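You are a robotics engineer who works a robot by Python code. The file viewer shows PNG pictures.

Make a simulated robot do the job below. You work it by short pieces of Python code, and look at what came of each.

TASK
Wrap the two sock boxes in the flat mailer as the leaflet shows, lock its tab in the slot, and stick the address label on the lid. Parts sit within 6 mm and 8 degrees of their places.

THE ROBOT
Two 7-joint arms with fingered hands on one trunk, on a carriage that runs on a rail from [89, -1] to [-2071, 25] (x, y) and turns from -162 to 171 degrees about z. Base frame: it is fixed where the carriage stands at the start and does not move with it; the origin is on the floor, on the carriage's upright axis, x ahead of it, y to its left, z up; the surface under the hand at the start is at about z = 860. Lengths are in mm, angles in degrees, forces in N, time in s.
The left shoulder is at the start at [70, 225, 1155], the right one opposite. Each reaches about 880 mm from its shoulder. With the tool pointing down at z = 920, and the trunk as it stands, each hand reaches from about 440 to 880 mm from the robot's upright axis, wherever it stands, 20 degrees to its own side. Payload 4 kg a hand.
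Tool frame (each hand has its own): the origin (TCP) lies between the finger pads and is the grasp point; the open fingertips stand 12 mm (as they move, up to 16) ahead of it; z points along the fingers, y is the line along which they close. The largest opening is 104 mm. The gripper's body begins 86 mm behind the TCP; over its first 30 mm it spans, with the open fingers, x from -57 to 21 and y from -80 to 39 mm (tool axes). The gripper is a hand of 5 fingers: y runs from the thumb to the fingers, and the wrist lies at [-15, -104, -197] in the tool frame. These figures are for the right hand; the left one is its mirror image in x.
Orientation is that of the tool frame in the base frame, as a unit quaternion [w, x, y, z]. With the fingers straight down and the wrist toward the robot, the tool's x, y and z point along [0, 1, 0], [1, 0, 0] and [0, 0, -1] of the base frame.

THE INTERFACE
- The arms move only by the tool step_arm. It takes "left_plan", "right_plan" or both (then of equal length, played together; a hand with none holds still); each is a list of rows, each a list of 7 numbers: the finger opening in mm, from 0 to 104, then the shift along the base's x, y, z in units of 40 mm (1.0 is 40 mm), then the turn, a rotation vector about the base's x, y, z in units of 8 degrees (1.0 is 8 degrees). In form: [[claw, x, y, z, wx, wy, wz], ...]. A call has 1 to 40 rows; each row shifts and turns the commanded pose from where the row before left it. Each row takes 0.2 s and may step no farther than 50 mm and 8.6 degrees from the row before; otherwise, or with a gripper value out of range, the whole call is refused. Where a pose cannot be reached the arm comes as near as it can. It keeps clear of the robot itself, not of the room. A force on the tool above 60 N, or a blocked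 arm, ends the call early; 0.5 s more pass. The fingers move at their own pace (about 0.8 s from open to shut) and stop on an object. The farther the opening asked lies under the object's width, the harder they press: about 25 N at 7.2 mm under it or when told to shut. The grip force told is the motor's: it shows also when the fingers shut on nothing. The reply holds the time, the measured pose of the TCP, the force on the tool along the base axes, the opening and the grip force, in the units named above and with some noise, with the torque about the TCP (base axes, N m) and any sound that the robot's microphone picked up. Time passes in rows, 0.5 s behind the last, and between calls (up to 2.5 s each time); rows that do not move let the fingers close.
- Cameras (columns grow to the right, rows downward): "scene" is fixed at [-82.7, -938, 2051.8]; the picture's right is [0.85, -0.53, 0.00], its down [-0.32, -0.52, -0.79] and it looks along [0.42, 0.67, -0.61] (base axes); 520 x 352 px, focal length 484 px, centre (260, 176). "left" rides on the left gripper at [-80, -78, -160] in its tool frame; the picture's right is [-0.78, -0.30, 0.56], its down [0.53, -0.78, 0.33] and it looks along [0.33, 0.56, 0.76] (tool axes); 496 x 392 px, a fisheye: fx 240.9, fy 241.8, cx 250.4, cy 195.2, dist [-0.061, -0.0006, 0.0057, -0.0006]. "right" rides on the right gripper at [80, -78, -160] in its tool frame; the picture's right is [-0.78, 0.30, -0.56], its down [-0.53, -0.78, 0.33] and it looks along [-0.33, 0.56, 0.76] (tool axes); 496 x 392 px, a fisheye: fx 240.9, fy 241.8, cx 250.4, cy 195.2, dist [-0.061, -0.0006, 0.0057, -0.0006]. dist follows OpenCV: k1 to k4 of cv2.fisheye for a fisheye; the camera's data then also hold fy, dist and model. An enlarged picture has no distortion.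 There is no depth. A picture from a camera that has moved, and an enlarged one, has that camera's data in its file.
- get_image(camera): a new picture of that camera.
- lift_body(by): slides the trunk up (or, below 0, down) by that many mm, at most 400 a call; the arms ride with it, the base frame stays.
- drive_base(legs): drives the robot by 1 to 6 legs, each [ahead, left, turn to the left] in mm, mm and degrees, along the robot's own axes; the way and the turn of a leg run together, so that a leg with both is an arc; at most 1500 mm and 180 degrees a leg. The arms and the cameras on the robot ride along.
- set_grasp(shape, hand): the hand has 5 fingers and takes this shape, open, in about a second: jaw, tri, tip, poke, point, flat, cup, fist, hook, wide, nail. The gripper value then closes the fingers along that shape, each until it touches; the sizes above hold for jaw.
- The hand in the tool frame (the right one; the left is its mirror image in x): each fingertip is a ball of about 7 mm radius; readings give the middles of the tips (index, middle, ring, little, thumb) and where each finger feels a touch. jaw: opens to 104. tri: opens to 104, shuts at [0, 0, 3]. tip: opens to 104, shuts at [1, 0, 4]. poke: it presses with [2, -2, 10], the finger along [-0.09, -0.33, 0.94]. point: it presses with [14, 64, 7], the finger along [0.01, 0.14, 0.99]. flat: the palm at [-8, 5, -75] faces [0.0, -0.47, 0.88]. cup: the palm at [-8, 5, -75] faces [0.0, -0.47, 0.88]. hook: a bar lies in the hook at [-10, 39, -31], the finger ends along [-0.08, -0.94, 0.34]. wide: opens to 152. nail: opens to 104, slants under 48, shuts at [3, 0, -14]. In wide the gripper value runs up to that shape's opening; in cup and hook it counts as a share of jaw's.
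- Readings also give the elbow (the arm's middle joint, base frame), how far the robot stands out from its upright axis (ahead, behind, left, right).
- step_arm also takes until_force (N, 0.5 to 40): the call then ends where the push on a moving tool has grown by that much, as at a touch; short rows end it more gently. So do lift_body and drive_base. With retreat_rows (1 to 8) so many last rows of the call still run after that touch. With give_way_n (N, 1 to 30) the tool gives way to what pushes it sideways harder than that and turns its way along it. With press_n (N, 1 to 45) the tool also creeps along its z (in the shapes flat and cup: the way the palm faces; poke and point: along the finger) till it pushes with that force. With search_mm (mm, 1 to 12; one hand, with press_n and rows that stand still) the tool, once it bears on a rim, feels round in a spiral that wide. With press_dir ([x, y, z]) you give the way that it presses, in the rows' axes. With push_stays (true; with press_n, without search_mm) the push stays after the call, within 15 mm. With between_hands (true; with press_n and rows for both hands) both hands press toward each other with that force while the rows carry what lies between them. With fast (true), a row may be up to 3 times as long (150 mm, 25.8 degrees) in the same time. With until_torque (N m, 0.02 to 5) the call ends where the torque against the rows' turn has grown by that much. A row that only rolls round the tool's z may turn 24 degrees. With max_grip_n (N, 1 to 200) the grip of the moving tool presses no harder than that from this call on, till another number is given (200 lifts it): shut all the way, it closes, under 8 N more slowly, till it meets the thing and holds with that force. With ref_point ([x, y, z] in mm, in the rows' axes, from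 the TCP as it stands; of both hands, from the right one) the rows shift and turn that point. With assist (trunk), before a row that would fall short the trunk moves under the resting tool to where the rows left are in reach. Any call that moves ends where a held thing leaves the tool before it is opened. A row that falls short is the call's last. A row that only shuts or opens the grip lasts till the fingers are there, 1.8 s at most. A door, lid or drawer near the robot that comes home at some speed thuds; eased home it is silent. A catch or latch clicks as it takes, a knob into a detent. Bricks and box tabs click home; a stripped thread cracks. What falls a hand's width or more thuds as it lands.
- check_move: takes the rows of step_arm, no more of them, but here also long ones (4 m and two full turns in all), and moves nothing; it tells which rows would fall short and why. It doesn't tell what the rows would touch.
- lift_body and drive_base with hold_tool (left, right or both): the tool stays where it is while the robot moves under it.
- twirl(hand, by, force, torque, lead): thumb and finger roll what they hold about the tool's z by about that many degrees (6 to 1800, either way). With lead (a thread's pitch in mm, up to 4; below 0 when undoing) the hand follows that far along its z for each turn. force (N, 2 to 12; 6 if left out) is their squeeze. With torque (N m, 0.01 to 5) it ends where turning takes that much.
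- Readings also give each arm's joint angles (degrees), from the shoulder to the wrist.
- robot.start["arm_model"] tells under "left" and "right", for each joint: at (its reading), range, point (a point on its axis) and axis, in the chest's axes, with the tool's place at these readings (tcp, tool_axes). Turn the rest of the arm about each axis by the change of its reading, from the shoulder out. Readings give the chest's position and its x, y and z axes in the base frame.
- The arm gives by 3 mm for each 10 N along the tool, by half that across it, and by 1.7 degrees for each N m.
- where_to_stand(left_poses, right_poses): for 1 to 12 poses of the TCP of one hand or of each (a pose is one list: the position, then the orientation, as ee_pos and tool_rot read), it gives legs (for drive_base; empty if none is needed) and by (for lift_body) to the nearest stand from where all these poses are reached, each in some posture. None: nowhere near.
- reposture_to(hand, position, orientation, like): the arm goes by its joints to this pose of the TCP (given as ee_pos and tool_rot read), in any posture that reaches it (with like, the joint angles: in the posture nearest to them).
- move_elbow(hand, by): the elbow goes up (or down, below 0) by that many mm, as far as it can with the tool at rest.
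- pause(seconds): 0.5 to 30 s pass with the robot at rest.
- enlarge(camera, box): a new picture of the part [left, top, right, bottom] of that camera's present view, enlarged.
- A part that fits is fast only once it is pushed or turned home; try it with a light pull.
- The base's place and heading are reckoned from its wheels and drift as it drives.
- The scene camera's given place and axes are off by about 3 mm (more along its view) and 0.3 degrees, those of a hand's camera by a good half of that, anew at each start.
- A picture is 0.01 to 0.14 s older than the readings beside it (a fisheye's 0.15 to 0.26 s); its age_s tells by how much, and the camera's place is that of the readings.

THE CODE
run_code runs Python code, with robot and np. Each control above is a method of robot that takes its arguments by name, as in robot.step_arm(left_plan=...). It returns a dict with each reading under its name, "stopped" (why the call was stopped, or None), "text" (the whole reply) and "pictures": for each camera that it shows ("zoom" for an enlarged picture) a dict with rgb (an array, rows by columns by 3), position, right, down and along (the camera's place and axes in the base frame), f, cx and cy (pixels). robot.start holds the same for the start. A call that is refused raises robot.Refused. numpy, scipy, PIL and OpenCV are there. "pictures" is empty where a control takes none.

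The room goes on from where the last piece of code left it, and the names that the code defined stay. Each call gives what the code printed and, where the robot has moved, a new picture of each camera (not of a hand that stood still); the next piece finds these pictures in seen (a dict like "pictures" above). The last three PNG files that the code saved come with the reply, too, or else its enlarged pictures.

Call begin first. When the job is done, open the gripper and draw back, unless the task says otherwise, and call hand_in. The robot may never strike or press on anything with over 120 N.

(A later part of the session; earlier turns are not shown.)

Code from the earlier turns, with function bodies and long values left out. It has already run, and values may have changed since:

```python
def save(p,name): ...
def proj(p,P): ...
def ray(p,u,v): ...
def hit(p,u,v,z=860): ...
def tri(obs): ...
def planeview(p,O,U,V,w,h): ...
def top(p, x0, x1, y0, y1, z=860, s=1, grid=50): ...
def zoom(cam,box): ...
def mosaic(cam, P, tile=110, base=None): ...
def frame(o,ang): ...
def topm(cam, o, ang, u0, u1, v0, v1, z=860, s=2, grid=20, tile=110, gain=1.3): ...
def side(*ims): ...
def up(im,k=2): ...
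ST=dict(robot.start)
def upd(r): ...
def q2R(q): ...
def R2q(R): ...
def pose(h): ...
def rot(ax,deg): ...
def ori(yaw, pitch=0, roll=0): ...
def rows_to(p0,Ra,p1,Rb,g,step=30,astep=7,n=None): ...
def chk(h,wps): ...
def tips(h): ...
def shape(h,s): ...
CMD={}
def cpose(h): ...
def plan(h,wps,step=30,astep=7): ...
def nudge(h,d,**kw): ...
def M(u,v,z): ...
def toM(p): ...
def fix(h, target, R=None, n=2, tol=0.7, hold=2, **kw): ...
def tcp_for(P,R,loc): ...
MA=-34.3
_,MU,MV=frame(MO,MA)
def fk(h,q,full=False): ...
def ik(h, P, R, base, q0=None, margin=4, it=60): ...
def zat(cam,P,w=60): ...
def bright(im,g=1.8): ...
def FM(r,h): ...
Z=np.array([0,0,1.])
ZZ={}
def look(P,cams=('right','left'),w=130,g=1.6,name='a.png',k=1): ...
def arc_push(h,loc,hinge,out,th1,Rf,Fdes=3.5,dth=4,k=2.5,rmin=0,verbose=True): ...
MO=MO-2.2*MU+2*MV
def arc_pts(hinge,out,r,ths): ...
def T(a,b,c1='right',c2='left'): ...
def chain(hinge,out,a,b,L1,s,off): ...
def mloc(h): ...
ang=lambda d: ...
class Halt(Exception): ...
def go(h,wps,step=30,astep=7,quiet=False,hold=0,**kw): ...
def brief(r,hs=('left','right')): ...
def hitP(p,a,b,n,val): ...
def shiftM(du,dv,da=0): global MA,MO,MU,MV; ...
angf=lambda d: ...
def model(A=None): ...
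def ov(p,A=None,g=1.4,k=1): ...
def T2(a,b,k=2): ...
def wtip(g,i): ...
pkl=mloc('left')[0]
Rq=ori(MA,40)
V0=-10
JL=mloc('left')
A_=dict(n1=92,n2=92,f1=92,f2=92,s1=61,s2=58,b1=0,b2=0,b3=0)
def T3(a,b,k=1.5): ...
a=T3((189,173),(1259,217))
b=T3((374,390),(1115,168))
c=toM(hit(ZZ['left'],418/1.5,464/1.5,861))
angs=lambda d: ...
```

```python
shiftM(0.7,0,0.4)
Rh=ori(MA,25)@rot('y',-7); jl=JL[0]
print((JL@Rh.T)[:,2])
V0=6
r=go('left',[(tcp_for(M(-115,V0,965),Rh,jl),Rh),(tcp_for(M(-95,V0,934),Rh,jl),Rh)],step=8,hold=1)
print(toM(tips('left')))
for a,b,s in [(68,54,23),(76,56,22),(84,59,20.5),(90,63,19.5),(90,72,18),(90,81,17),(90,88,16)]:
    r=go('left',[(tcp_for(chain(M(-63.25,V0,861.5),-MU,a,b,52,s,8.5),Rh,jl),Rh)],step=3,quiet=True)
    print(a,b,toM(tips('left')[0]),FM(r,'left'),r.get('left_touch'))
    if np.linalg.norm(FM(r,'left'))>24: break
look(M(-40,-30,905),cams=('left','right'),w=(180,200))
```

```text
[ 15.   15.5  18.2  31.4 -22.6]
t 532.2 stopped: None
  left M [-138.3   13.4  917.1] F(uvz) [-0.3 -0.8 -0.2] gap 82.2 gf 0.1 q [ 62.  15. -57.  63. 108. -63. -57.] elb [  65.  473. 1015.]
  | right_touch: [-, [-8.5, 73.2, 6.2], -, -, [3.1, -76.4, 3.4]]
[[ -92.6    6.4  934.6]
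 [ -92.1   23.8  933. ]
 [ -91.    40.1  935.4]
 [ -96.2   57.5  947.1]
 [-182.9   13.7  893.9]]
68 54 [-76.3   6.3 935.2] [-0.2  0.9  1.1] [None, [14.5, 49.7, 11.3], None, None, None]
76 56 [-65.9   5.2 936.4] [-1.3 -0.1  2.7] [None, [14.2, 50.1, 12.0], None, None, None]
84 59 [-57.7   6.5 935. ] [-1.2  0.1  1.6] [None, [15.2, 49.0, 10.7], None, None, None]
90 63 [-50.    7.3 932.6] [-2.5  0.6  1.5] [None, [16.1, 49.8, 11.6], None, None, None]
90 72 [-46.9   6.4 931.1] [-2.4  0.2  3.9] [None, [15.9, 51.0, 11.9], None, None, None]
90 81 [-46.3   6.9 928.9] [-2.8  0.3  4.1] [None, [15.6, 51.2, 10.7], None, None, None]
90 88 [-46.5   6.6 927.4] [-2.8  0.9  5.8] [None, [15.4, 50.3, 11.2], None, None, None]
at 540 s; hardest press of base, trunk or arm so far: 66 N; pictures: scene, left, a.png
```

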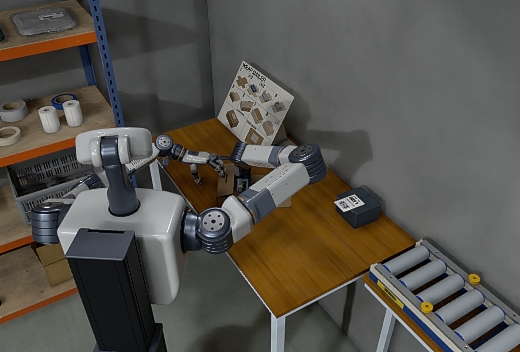

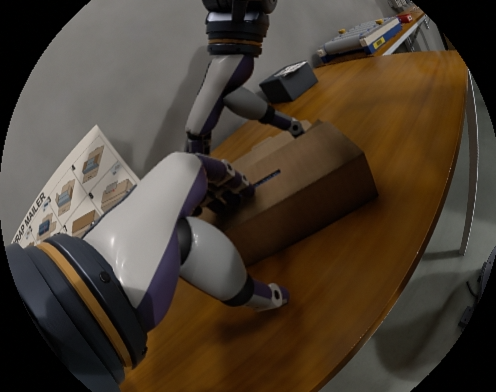

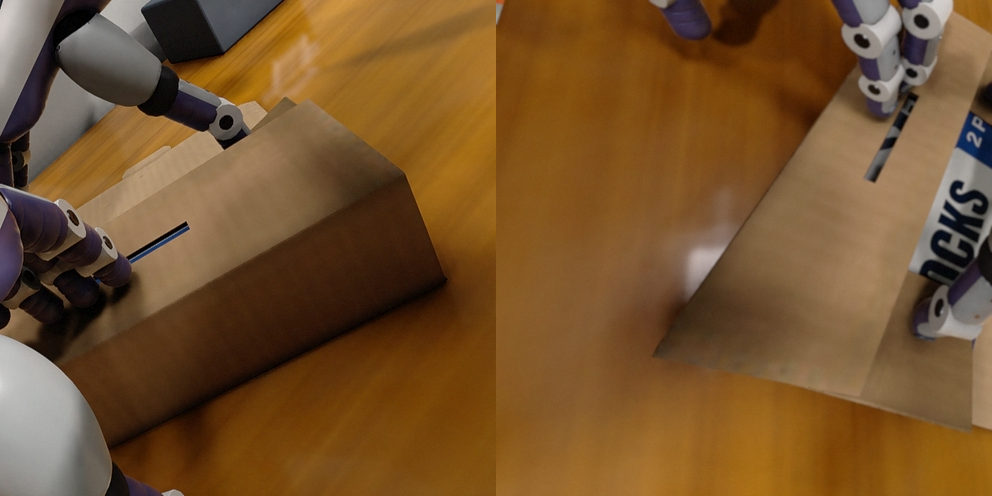

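```python
r=go('left',[(None,None)],hold=8,press_n=16,press_dir=[0,0,-1],push_stays=True)
print(toM(tips('left')))
p,R=pose('left'); print([toM(p+R@np.array(t)) for t in r['left_touch'] if t])
look(M(-40,-40,905),cams=('left','right'),w=(150,170),k=1.5)
save(topm('right',MO[:2],MA,-80,20,-120,70,z=915,s=5,grid=10),'b.png')
```

```text
t 542.4 stopped: None
  left M [-90.8  13.4 902.5] F(uvz) [-3.8  1.2 11.1] gap 82.9 gf 0.1 q [ 62.   9. -58.  57. 108. -60. -60.] elb [  96.  452. 1010.]
  | left_touch: [-, [15.2, 52.8, 11.4], -, -, -]
  | right_touch: [-, [-8.2, 74.1, 6.1], -, -, [1.6, -75.9, 2.8]]
[[ -45.6    6.5  921.3]
 [ -42.3   23.8  921.8]
 [ -44.3   40.1  922.6]
 [ -50.    57.4  934.4]
 [-134.7   13.7  877.9]]
[array([-37.7,  26.9, 914.9])]
at 542 s; hardest press of base, trunk or arm so far: 66 N; pictures: scene, left, a.png, b.png
```

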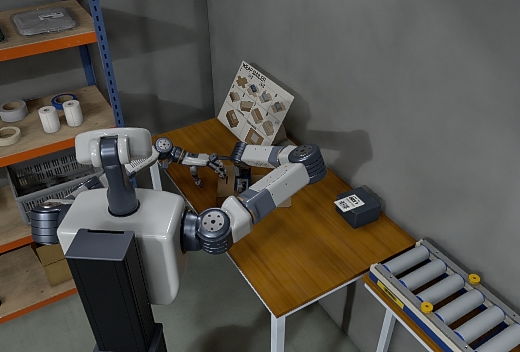

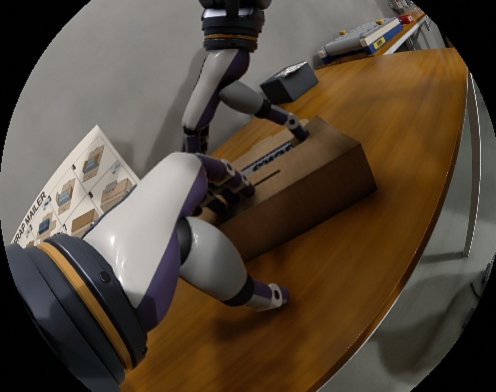

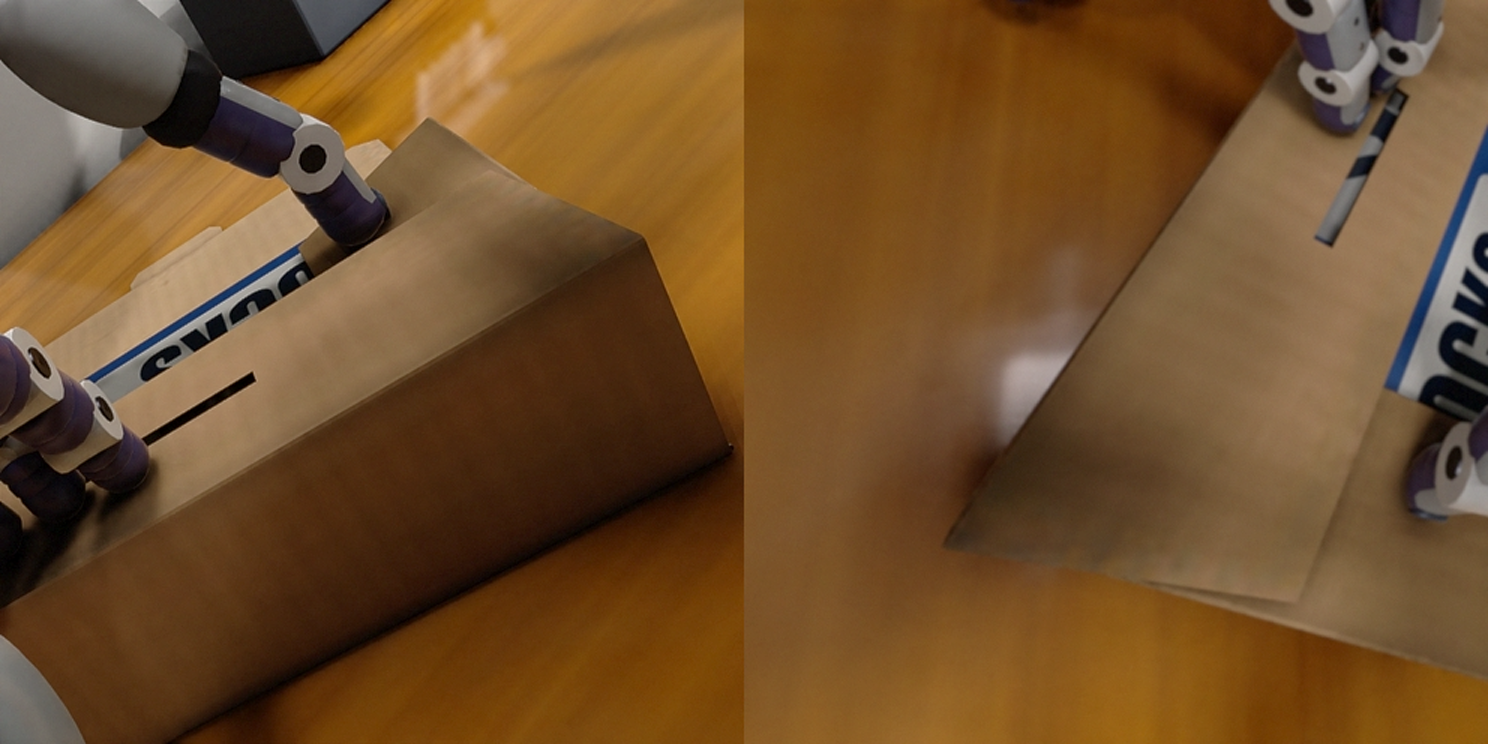

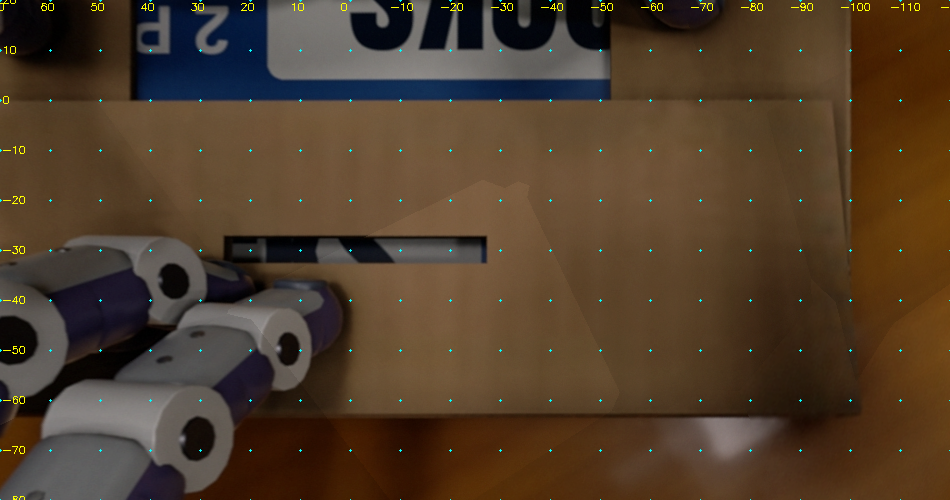

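```python
r=nudge('left',Z*8-MU*2,step=3,quiet=True)
r=go('left',[(tcp_for(M(-62,V0,936),Rh,jl),Rh),(tcp_for(M(-82,V0,936),Rh,jl),Rh),(tcp_for(M(-97,V0,930),Rh,jl),Rh)],step=4,hold=1,quiet=True)
Rh=ori(MA,26)@rot('y',-3.5)
r=go('left',[(tcp_for(M(-97,V0,924),Rh,jl),Rh)],step=4,hold=2); print(toM(tips('left')))
fix('left',tcp_for(M(-96,V0,923),Rh,jl)); print(toM(tips('left')))
for a,b,s in [(68,54,18.5),(76,56,17.5),(84,59,16),(89,63,15),(89,72,13.5),(89,81,12.5),(89,88,11.5)]:
    r=go('left',[(tcp_for(chain(M(-63.25,V0,861.5),-MU,a,b,52,s,8.5),Rh,jl)+(cpose('left')[0]-pose('left')[0] if a==68 else 0)*0,Rh)],step=3,quiet=True)
    print(a,b,toM(tips('left')[0]),FM(r,'left'),r.get('left_touch'))
    if np.linalg.norm(FM(r,'left'))>24: break
r=go('left',[(None,None)],hold=10,press_n=18,press_dir=[0,0,-1],push_stays=True)
print(toM(tips('left')))
look(M(-40,-40,905),cams=('left','right'),w=(150,170),k=1.5)
save(topm('right',MO[:2],MA,-80,20,-120,70,z=915,s=5,grid=10),'b.png')
```

```text
t 548.5 stopped: None
  left M [-142.1    9.1  910.6] F(uvz) [-0.1 -0.2  0.1] gap 82.3 gf 0.0 q [ 60.  18. -58.  68. 107. -59. -57.] elb [  48.  475. 1005.]
  | right_touch: [-, [-8.6, 73.2, 6.6], -, -, [3.0, -76.2, 2.5]]
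[[ -96.5    2.4  928.4]
 [ -96.    20.2  928.3]
 [ -96.    36.   931.2]
 [-101.8   52.6  943.9]
 [-186.4    9.5  886.7]]
[[ -95.4    6.4  926. ]
 [ -94.9   24.1  925.9]
 [ -94.9   40.   928.8]
 [-100.7   56.5  941.5]
 [-185.3   13.5  884.3]]
68 54 [-81.3   4.6 934. ] [ 0.7  0.1 -0.2] None
76 56 [-70.8   4.7 935.2] [-0.1  0.7  0.4] [None, [16.2, 50.5, 11.6], None, None, None]
84 59 [-62.7   5.3 933.7] [-0.6  1.9  1.1] [None, [14.8, 50.3, 12.5], None, None, None]
89 63 [-55.1   4.3 932.4] [-1.4 -0.9  2.4] [None, [15.3, 50.5, 12.4], None, None, None]
89 72 [-55.9   4.3 930.5] [-1.7  0.4  2.1] [None, [15.4, 51.1, 12.9], None, None, None]
89 81 [-54.9   4.7 929.7] [-1.  -0.   2.6] [None, [15.2, 50.1, 11.7], None, None, None]
89 88 [-54.1   4.5 927.8] [ 0.  -0.2  2.9] [None, [15.4, 51.3, 11.9], None, None, None]
t 560.0 stopped: None
  left M [-97.8  12.1 900.9] F(uvz) [-0.6  0.5 12.5] gap 84.4 gf 0.0 q [ 59.  11. -57.  63. 105. -56. -60.] elb [ 80. 458. 994.]
  | left_touch: [[-5.3, 46.8, 9.3], [15.3, 53.0, 12.0], -, -, -]
  | right_touch: [-, [-7.8, 73.0, 6.2], -, -, [2.2, -74.6, 3.3]]
[[ -52.9    5.5  920.3]
 [ -49.8   22.8  922.4]
 [ -52.6   39.1  923.4]
 [ -59.1   55.5  936. ]
 [-141.2   12.5  875.4]]
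at 560 s; hardest press of base, trunk or arm so far: 66 N; pictures: scene, left, a.png, b.png
```

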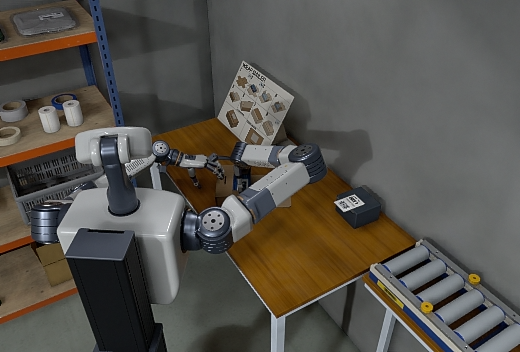

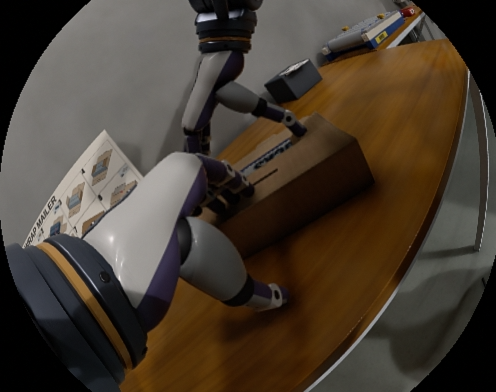

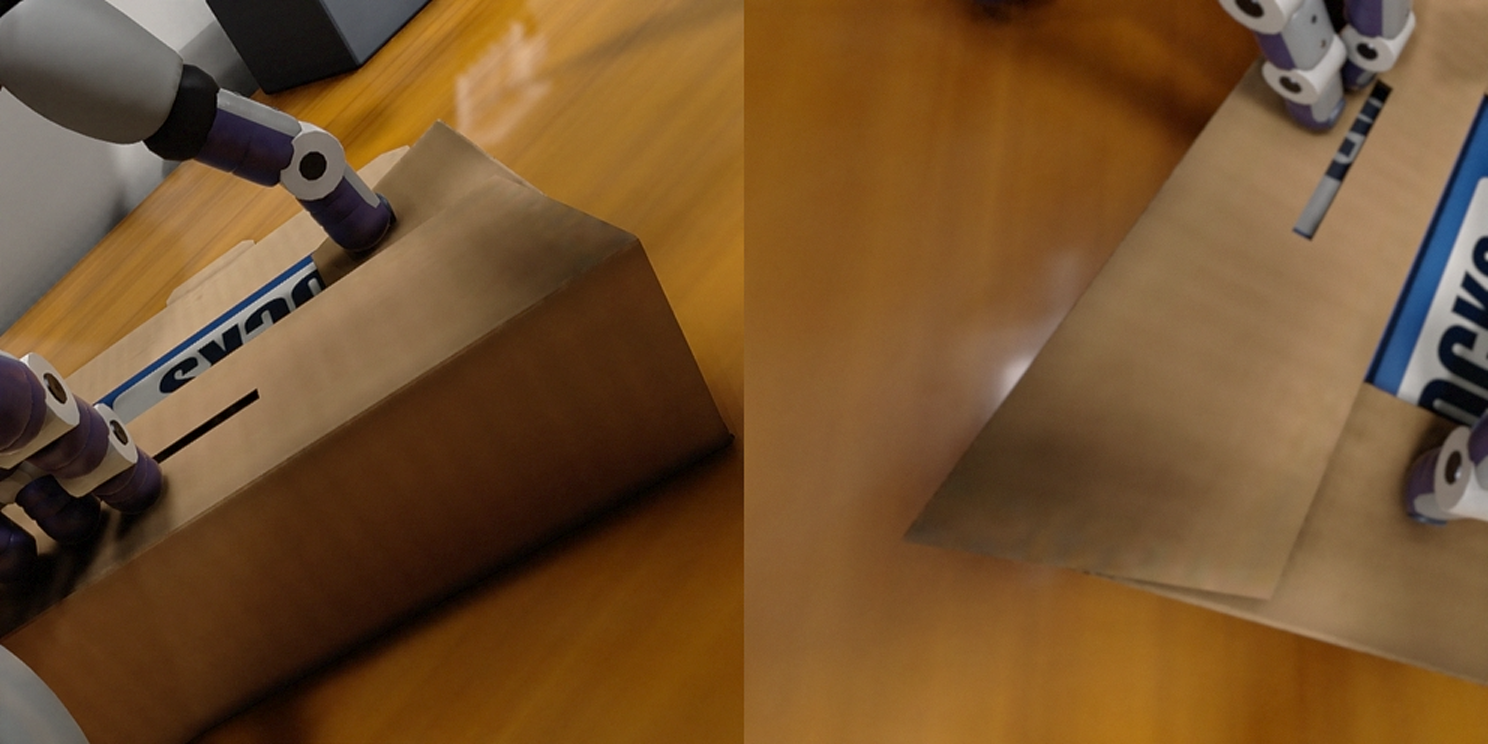

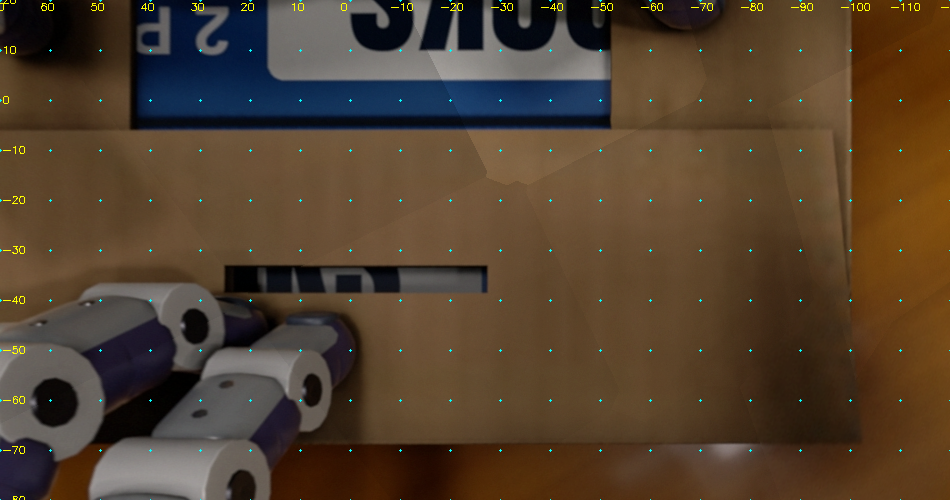

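```python
p,R=cpose('left'); piv=(JL[0]+JL[1])/2; R2=R@rot('y',2)
r=go('left',[(p+R@piv+MU*4.5-R2@piv,R2)],step=1,hold=4,press_n=18,press_dir=[0,0,-1],push_stays=True)
print(toM(tips('left')))
save(topm('right',MO[:2],MA,-80,20,-120,70,z=915,s=5,grid=10),'b.png')
r=nudge('right',Z*10,step=2,hold=1)
r=nudge('right',Z*60+MU*50,step=10,hold=3)
print(FM(r,'left'),ST['left_wrist_force'],toM(tips('left')))
look(M(-10,-20,905),cams=('left','right'),w=(170,200),k=1.5)
```

```text
t 562.1 stopped: None
  left M [-92.8  11.4 903.2] F(uvz) [-1.4  0.7 19. ] gap 81.7 gf 0.1 q [ 59.  12. -58.  65. 103. -54. -58.] elb [ 76. 457. 997.]
  | left_touch: [-, [13.0, 48.2, 11.6], -, -, -]
  | right_touch: [-, [-8.5, 73.2, 6.4], -, -, [1.7, -75.3, 3.0]]
[[ -47.8    4.9  922.3]
 [ -48.7   22.1  921.9]
 [ -48.    38.4  926.5]
 [ -54.7   54.3  939.6]
 [-136.3   11.9  877.8]]
t 564.7 stopped: None
  right M [ 22.    3.  913.2] F(uvz) [-1.  -0.4  2.2] gap 120.2 gf 0.8 q [ 108.   48. -123.  104.   60.  -47.   67.] elb [ 640.  -34. 1222.]
  | left_touch: [[-5.9, 45.2, 10.8], [13.4, 50.4, 11.8], -, -, -]
  | right_touch: [-, [-8.5, 71.1, 7.2], -, -, [0.3, -69.1, 5.0]]
t 565.8 stopped: stopped in row 3 (right hand): the held thing left the tool; the commanded pose is now the measured one
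  right M [ 29.8   2.  923.6] F(uvz) [-0.5 -0.5  0.7] gap 120.3 gf 0.1 q [ 109.   50. -123.  104.   62.  -48.   65.] elb [ 640.  -44. 1225.]
  | left_touch: [[-6.9, 46.3, 8.7], [12.5, 51.6, 11.9], -, -, -]
Traceback (most recent call last):
  File "code91", line 7, in <module>
    r=nudge('right',Z*60+MU*50,step=10,hold=3)
  File "code18", line 26, in nudge
    p,R=cpose(h); return go(h,[(p+np.array(d,float),R)],**kw)
                         ~~^^^^^^^^^^^^^^^^^^^^^^^^^^^^^^^^^^
  File "code56", line 14, in go
    if bad: CMD.pop(h,None); raise Halt(str(r['stopped']))
                             ^^^^^^^^^^^^^^^^^^^^^^^^^^^^^
Halt: stopped in row 3 (right hand): the held thing left the tool; the commanded pose is now the measured one
at 566 s; hardest press of base, trunk or arm so far: 66 N; pictures: scene, right, left, b.png
```

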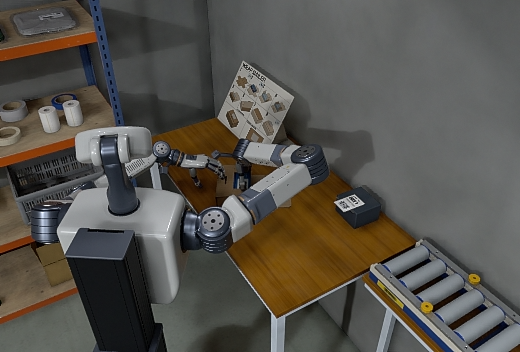

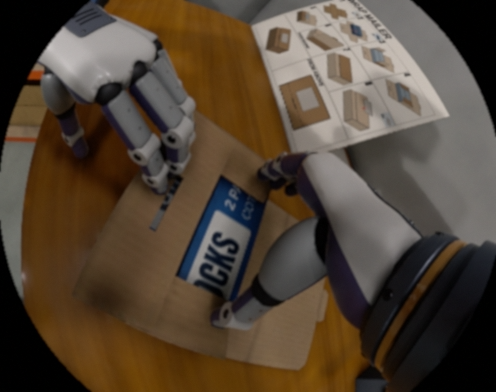

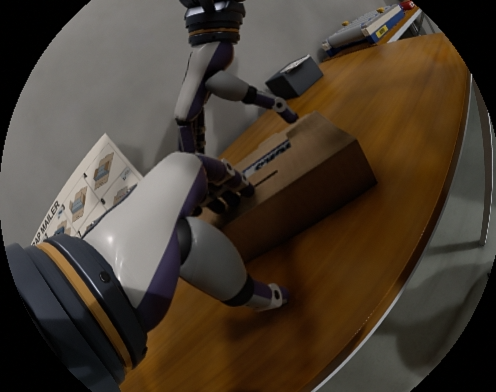

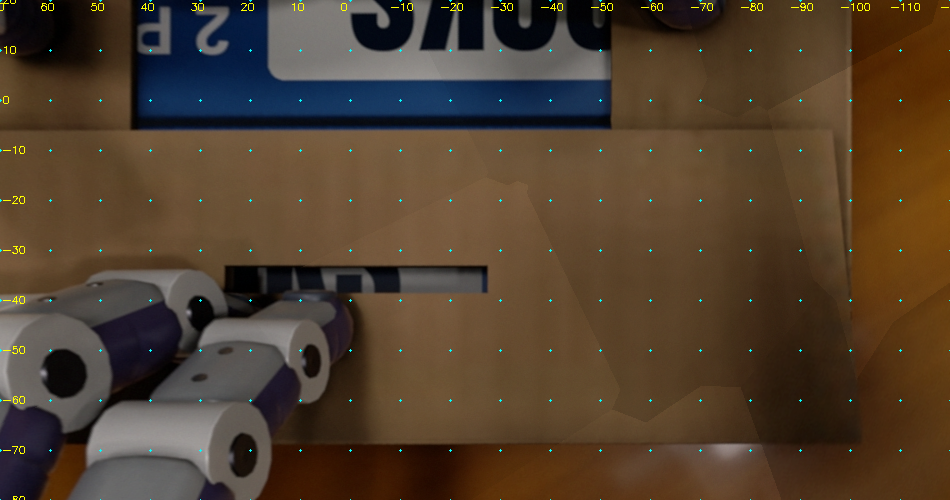

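```python
CMD.clear()
r=nudge('right',Z*55+MU*25,step=10,hold=1)
r=shape('right','tip')
Rt=ori(MA+90,0,0)
r=go('right',[(M(20,-55,975),Rt,36)],step=10,hold=3)
print(toM(tips('left')),ST['left_wrist_force'])
save(topm('right',MO[:2],MA,-80,80,-120,120,z=912,s=4,grid=10),'b.png')
look(M(-10,-20,905),cams=('left','right'),w=(170,200),k=1.5)
chk('right',[(M(-13,-55,950),Rt),(M(-13,-55,925),Rt)])
```

```text
t 567.8 stopped: None
  right M [ 56.6   1.3 978.4] F(uvz) [ 0.3 -0.4  1. ] gap 120.3 gf 0.0 q [ 115.   53. -121.  104.   71.  -50.   55.] elb [ 638.  -72. 1245.]
  | left_touch: [[-5.4, 47.2, 10.1], [13.0, 50.8, 11.7], -, -, -]
t 570.9 stopped: None
  right M [ 20.  -55.1 975.7] F(uvz) [-0.  -0.2 -0. ] gap 34.3 gf 0.0 q [ 118.   56. -122.  117.   66.  -56.   65.] elb [ 635.  -90. 1243.]
  | left_touch: [-, [12.9, 51.0, 11.8], -, -, -]
[[ -48.8    4.6  923.3]
 [ -48.5   21.7  921.7]
 [ -48.8   37.7  925.6]
 [ -55.3   53.7  938.7]
 [-137.2   11.7  877.1]] [-2.7, 0.9, 17.4]
every row is in reach
right fingertips at the last pose, as now bent (base frame): [[578.0, 346.0, 922.0], [570.0, 317.0, 973.0], [583.0, 306.0, 981.0], [591.0, 299.0, 987.0], [551.0, 303.0, 923.0]]
at 571 s; hardest press of base, trunk or arm so far: 66 N; pictures: scene, right, b.png, a.png
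```

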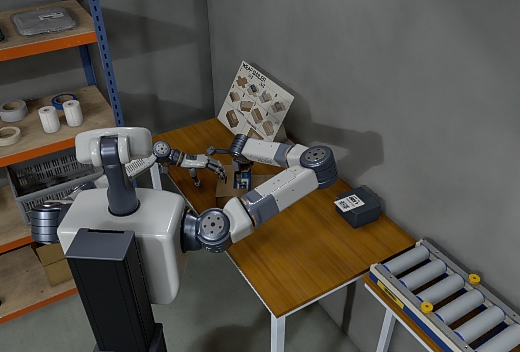

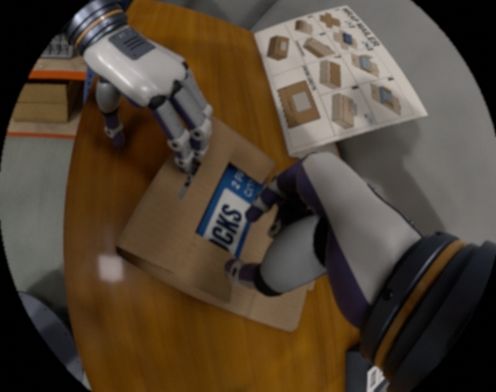

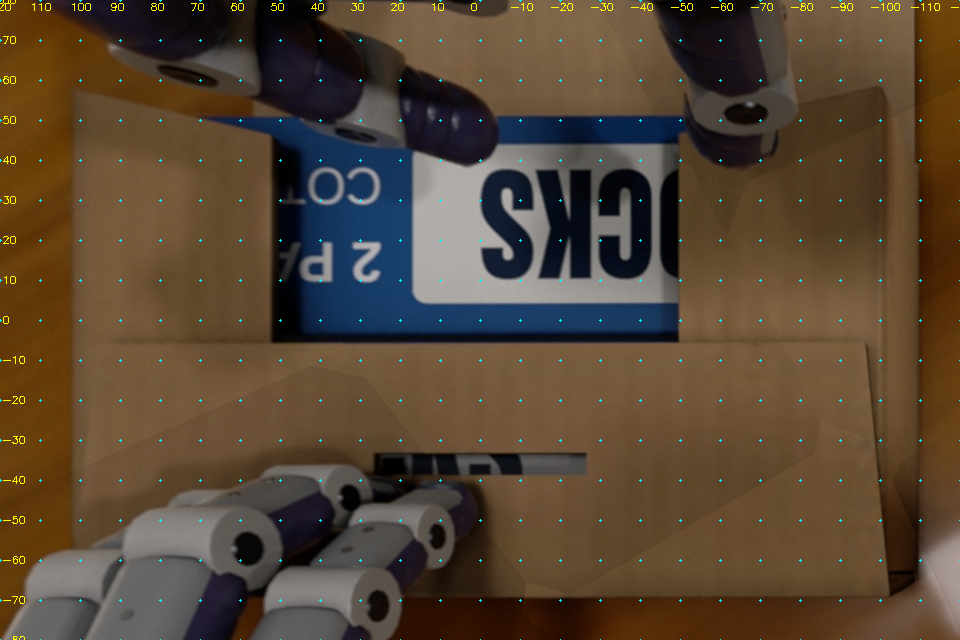

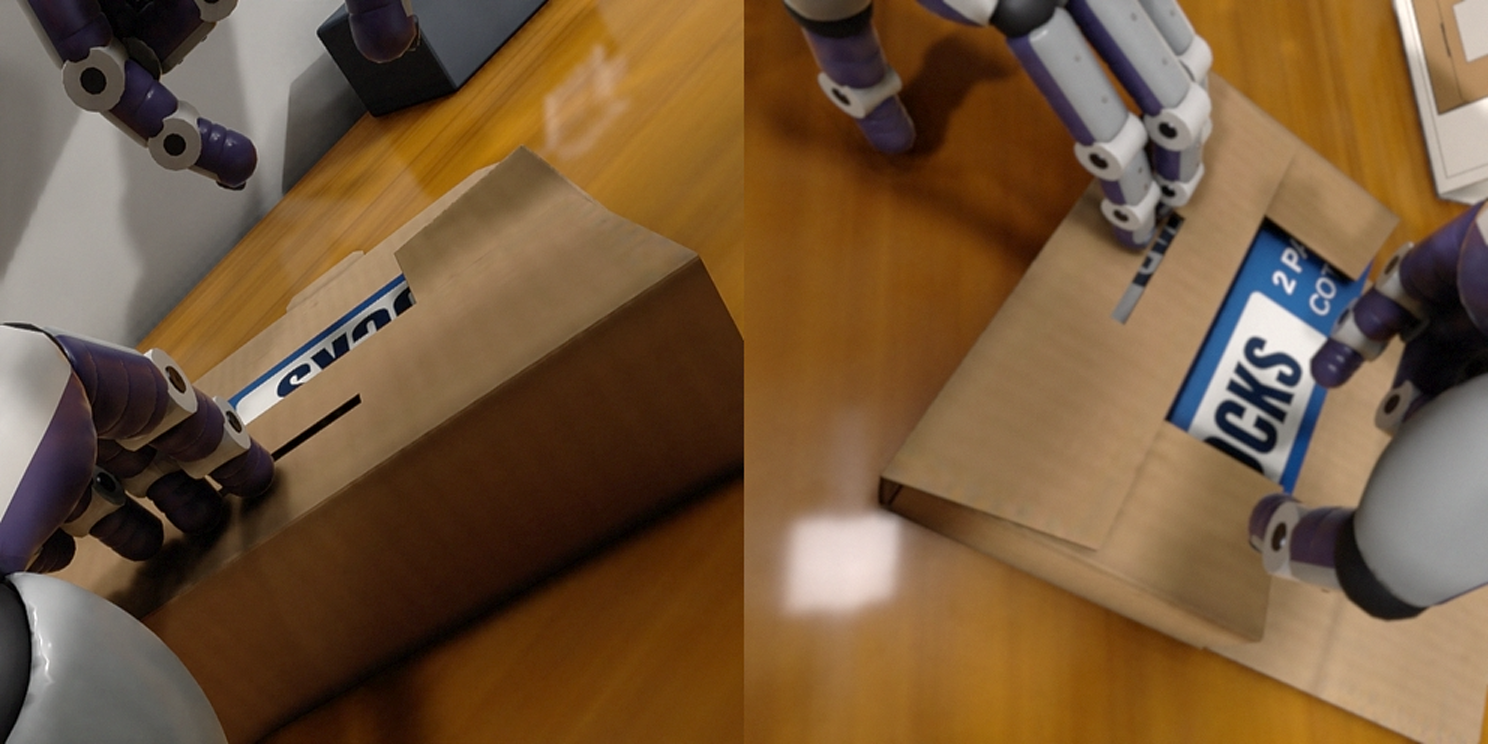

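```python
r=go('right',[(M(-17,-55,950),Rt),(M(-17,-55,935),Rt)],step=8,hold=1,quiet=True)
r=nudge('right',-Z*15,step=2,until_force=2.5)
r=go('right',[(None,None)],hold=5,press_n=7,press_dir=[0,0,-1],push_stays=True)
print(toM(tips('right'))[[0,4]])
def lift_off(h,d,step=2):
    for i in range(3):
        p0=pose(h)[0]
        try: return nudge(h,d,step=step,hold=1)
        except Halt as e:
            if 'held thing left' not in str(e): raise
            d=np.array(d)-(pose(h)[0]-p0)
r=lift_off('left',Z*14-MU*8)
print(ST['right_wrist_force'],toM(tips('right'))[[0,4]])
save(topm('right',MO[:2],MA,-80,20,-120,70,z=915,s=5,grid=10),'b.png')
```

```text
t 575.4 stopped: stopped in row 7 (right hand): the force on the tool changed by as much as was asked; the commanded pose now lies on the row's line, as far along as the tool got
  right M [-15.9 -56.2 927.1] F(uvz) [0.2 0.1 0. ] gap 34.5 gf 0.0 q [ 111.   50. -122.  117.   56.  -55.   76.] elb [ 639.  -46. 1233.]
  | left_touch: [-, [13.0, 50.7, 10.7], -, -, -]
t 577.1 stopped: None
  right M [-16.4 -56.  926.8] F(uvz) [ 0.8 -0.1  6.5] gap 34.7 gf 0.0 q [ 110.   50. -122.  117.   56.  -55.   77.] elb [ 639.  -46. 1230.]
  | left_touch: [-, [13.6, 49.9, 12.0], -, -, -]
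  | right_touch: [[2.6, 26.2, 11.4], -, -, -, [4.5, -29.3, 12.1]]
[[-17.3 -31.6 922.8]
 [-16.6 -81.8 924.1]]
t 579.6 stopped: None
  left M [-100.8   11.1  906.3] F(uvz) [ 0.8 -1.1  4.6] gap 79.2 gf 0.1 q [ 60.  13. -58.  66. 103. -55. -56.] elb [  74.  460. 1003.]
  | left_touch: [-, [14.5, 44.2, 12.3], -, -, -]
  | right_touch: [[3.0, 26.6, 12.0], -, -, -, [2.9, -29.5, 11.7]]
[-1.2, -2.0, 7.7] [[-16.5 -31.5 923.3]
 [-16.8 -81.9 924.5]]
at 580 s; hardest press of base, trunk or arm so far: 66 N; pictures: scene, right, left, b.png
```

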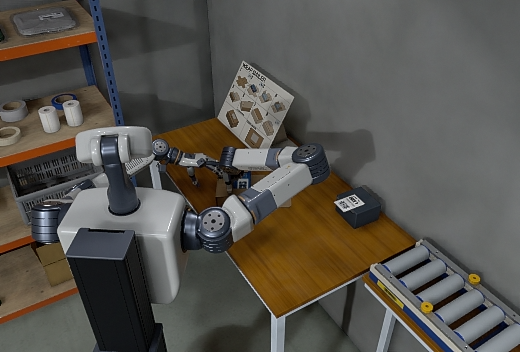

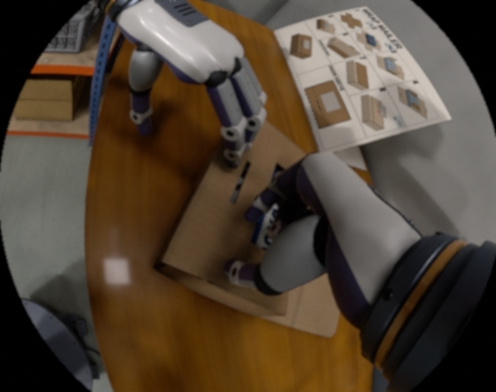

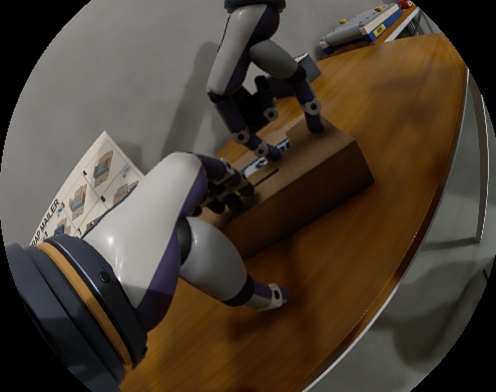

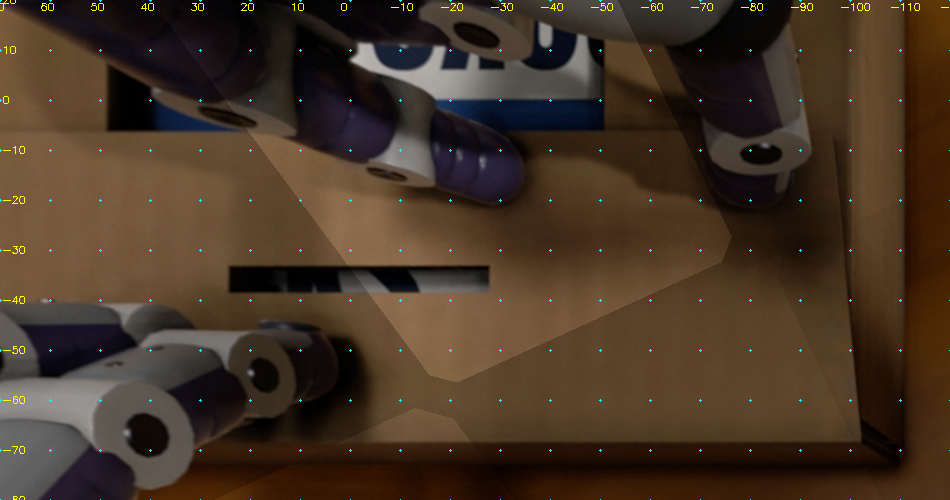

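```python
r=lift_off('left',Z*13)
CMD.pop('left',None)
r=go('right',[(None,None)],hold=3,press_n=6,press_dir=[0,0,-1],push_stays=True,quiet=True)
r=nudge('right',MU*7,step=1,hold=3,press_n=6,press_dir=[0,0,-1],push_stays=True)
print(toM(tips('right'))[[0,4]],toM(tips('left'))[[0,1]])
save(topm('right',MO[:2],MA,-80,20,-120,70,z=915,s=5,grid=10),'b.png')
```

```text
t 582.6 stopped: None
  left M [-103.6   11.6  918. ] F(uvz) [ 0.4  0.3 -0.3] gap 81.0 gf 0.1 q [ 61.  13. -58.  67. 102. -56. -54.] elb [  70.  465. 1008.]
  | right_touch: [[1.1, 30.5, 11.9], -, -, -, [4.7, -32.7, 11.9]]
t 586.5 stopped: None
  right M [ -9.  -54.3 926.9] F(uvz) [-1.9 -0.3  6.6] gap 36.6 gf 0.1 q [ 110.   51. -122.  117.   56.  -55.   76.] elb [ 638.  -54. 1228.]
  | right_touch: [[2.5, 27.6, 12.5], -, -, -, -]
[[ -8.9 -28.  923.2]
 [ -7.2 -82.  923.5]] [[-58.3   5.4 937.5]
 [-57.5  23.1 936.1]]
at 586 s; hardest press of base, trunk or arm so far: 66 N; pictures: scene, right, left, b.png
```

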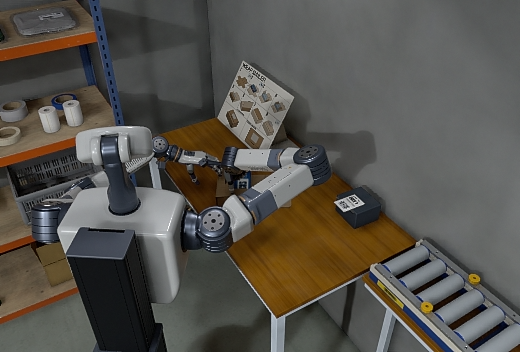

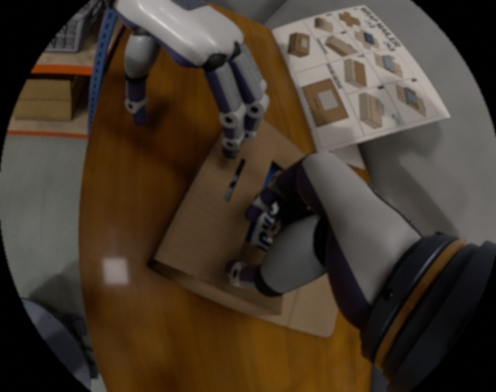

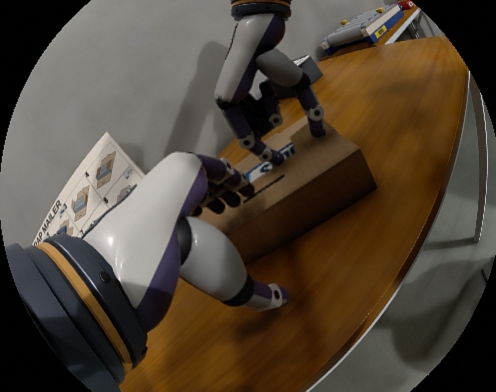

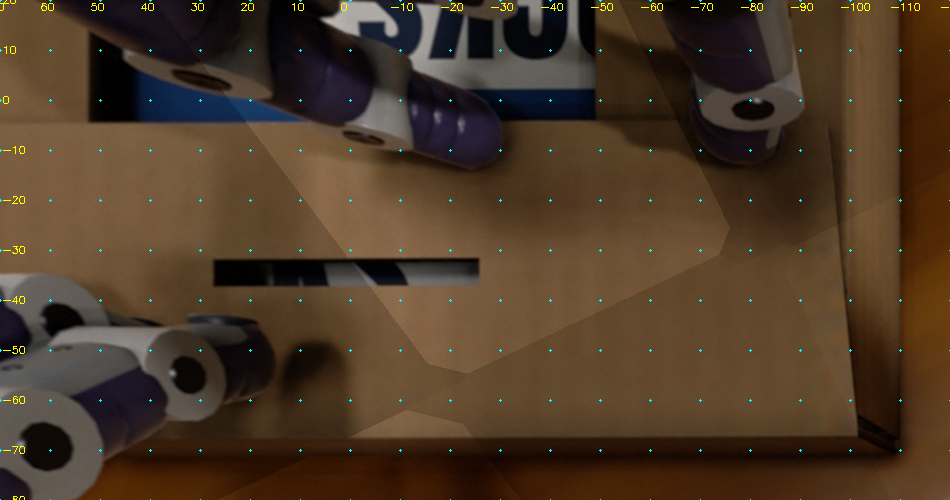

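```python
Rh2=ori(MA,15)@rot('y',-3.5)
r=go('left',[(tcp_for(M(-88,0,938),Rh,jl),Rh),(tcp_for(M(-88,0,920),Rh2,jl),Rh2),(tcp_for(M(-86,0,905),Rh2,jl),Rh2)],step=6,astep=4,hold=1)
print(toM(tips('left')))
for i in range(9):
    r=nudge('left',MU*2,step=2,quiet=True)
    t=toM(tips('left')); print(t[0],t[1],FM(r,'left'),FM(r,'right'),r.get('left_touch'))
    if max(t[0][0],t[1][0])>-71.5 or FM(r,'left')[0]<-8: break
save(topm('right',MO[:2],MA,-80,20,-120,70,z=915,s=5,grid=10),'b.png')
```

```text
t 589.4 stopped: None
  left M [-133.     5.7  898.3] F(uvz) [-0.8 -1.2 -0.1] gap 81.0 gf 0.2 q [ 65.  15. -63.  68.  99. -61. -48.] elb [  66.  477. 1027.]
  | right_touch: [[2.6, 27.3, 11.9], -, -, -, [3.1, -28.7, 12.7]]
[[ -84.5   -0.5  908.9]
 [ -83.8   17.1  906.8]
 [ -83.8   32.7  909.8]
 [ -87.1   49.2  923.3]
 [-181.     6.   883.3]]
[-81.5   0.4 909.8] [-80.8  17.9 907.7] [-0.2  0.3 -0.5] [ 1.  -0.2  6.2] None
[-79.5  -0.  908.8] [-78.7  17.6 906.6] [-1.  -0.  -0.2] [-0.  -0.9  6.8] None
[-78.6  -0.6 909.9] [-77.8  16.9 907.8] [-0.2  0.3  0.5] [1.3 0.8 6.4] None
[-77.7   0.2 908.6] [-78.2  17.4 905.8] [-1.2 -0.4  1.4] [ 1.2 -0.7  5.2] [None, [11.4, 59.1, 0.2], None, None, None]
[-75.6  -0.3 908.1] [-77.3  16.4 905.2] [-3.6 -0.6  2.3] [ 1.6 -0.7  7.2] [None, [10.7, 58.0, -0.6], None, None, None]
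[-75.3   1.1 909.6] [-77.1  17.7 906.8] [-6.6  0.2  1.4] [ 2.4 -0.3  7. ] [None, [10.6, 57.9, 0.1], None, None, None]
[-73.4   1.4 909.9] [-72.7  18.2 907.7] [-4.7  0.3  1. ] [ 3.7 -1.   7.2] [None, [10.5, 59.7, -0.2], None, None, None]
[-71.4   2.3 908.1] [-70.8  18.7 906. ] [-4.4  0.6  0.4] [ 1.3 -1.1  6.7] [None, [10.9, 61.3, 0.0], None, None, None]
at 595 s; hardest press of base, trunk or arm so far: 66 N; pictures: scene, left, b.png
```

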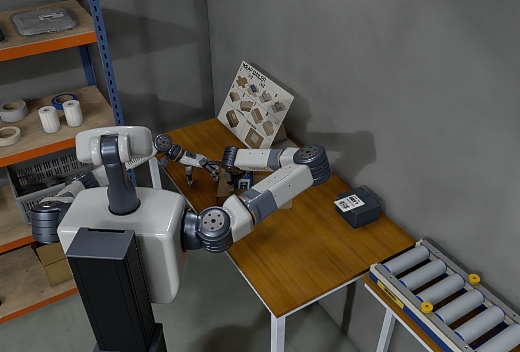

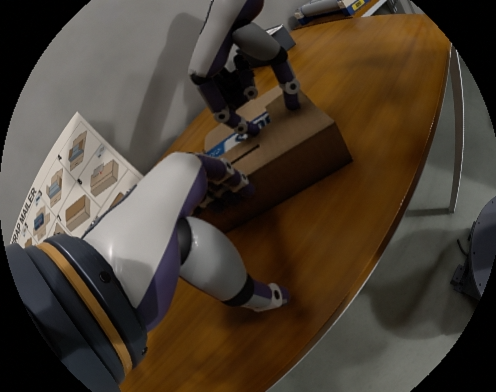

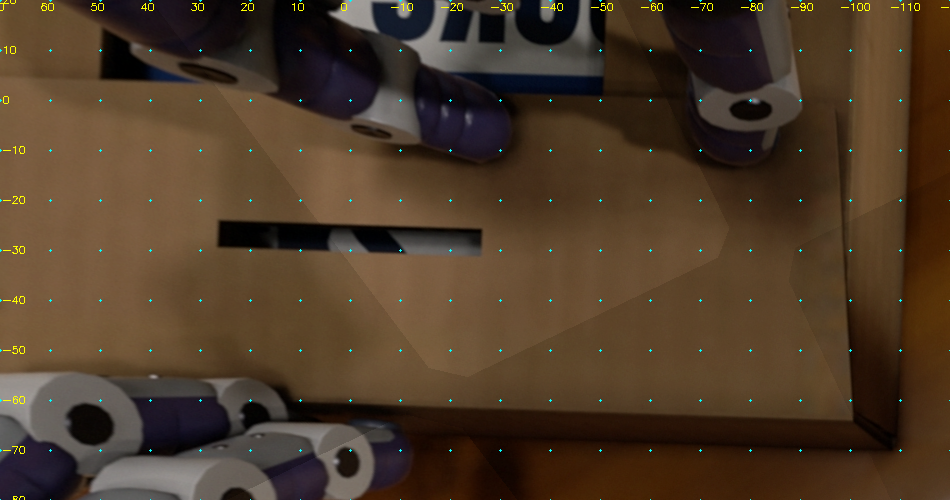

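```python
r=nudge('left',-MU*14,step=3,quiet=True)
r=go('left',[(tcp_for(M(-85,0,945),Rh2,jl),Rh2)],step=8,hold=2)
save(topm('right',MO[:2],MA,-80,20,-120,70,z=915,s=5,grid=10),'a.png')
save(topm('right',MO[:2],MA,-80,240,-130,30,z=863,s=3.5,grid=10),'b.png')
look(M(-40,-90,890),cams=('left','right'),w=(110,130),k=1.5,name='c.png')
```

```text
t 599.0 stopped: None
  left M [-132.1    6.5  938.1] F(uvz) [0.2 0.1 0.2] gap 81.4 gf 0.1 q [ 68.  15. -61.  69.  98. -64. -44.] elb [  71.  482. 1042.]
  | right_touch: [[3.2, 27.0, 13.1], -, -, -, -]
at 599 s; hardest press of base, trunk or arm so far: 66 N; pictures: scene, right, left, a.png, b.png, c.png
```

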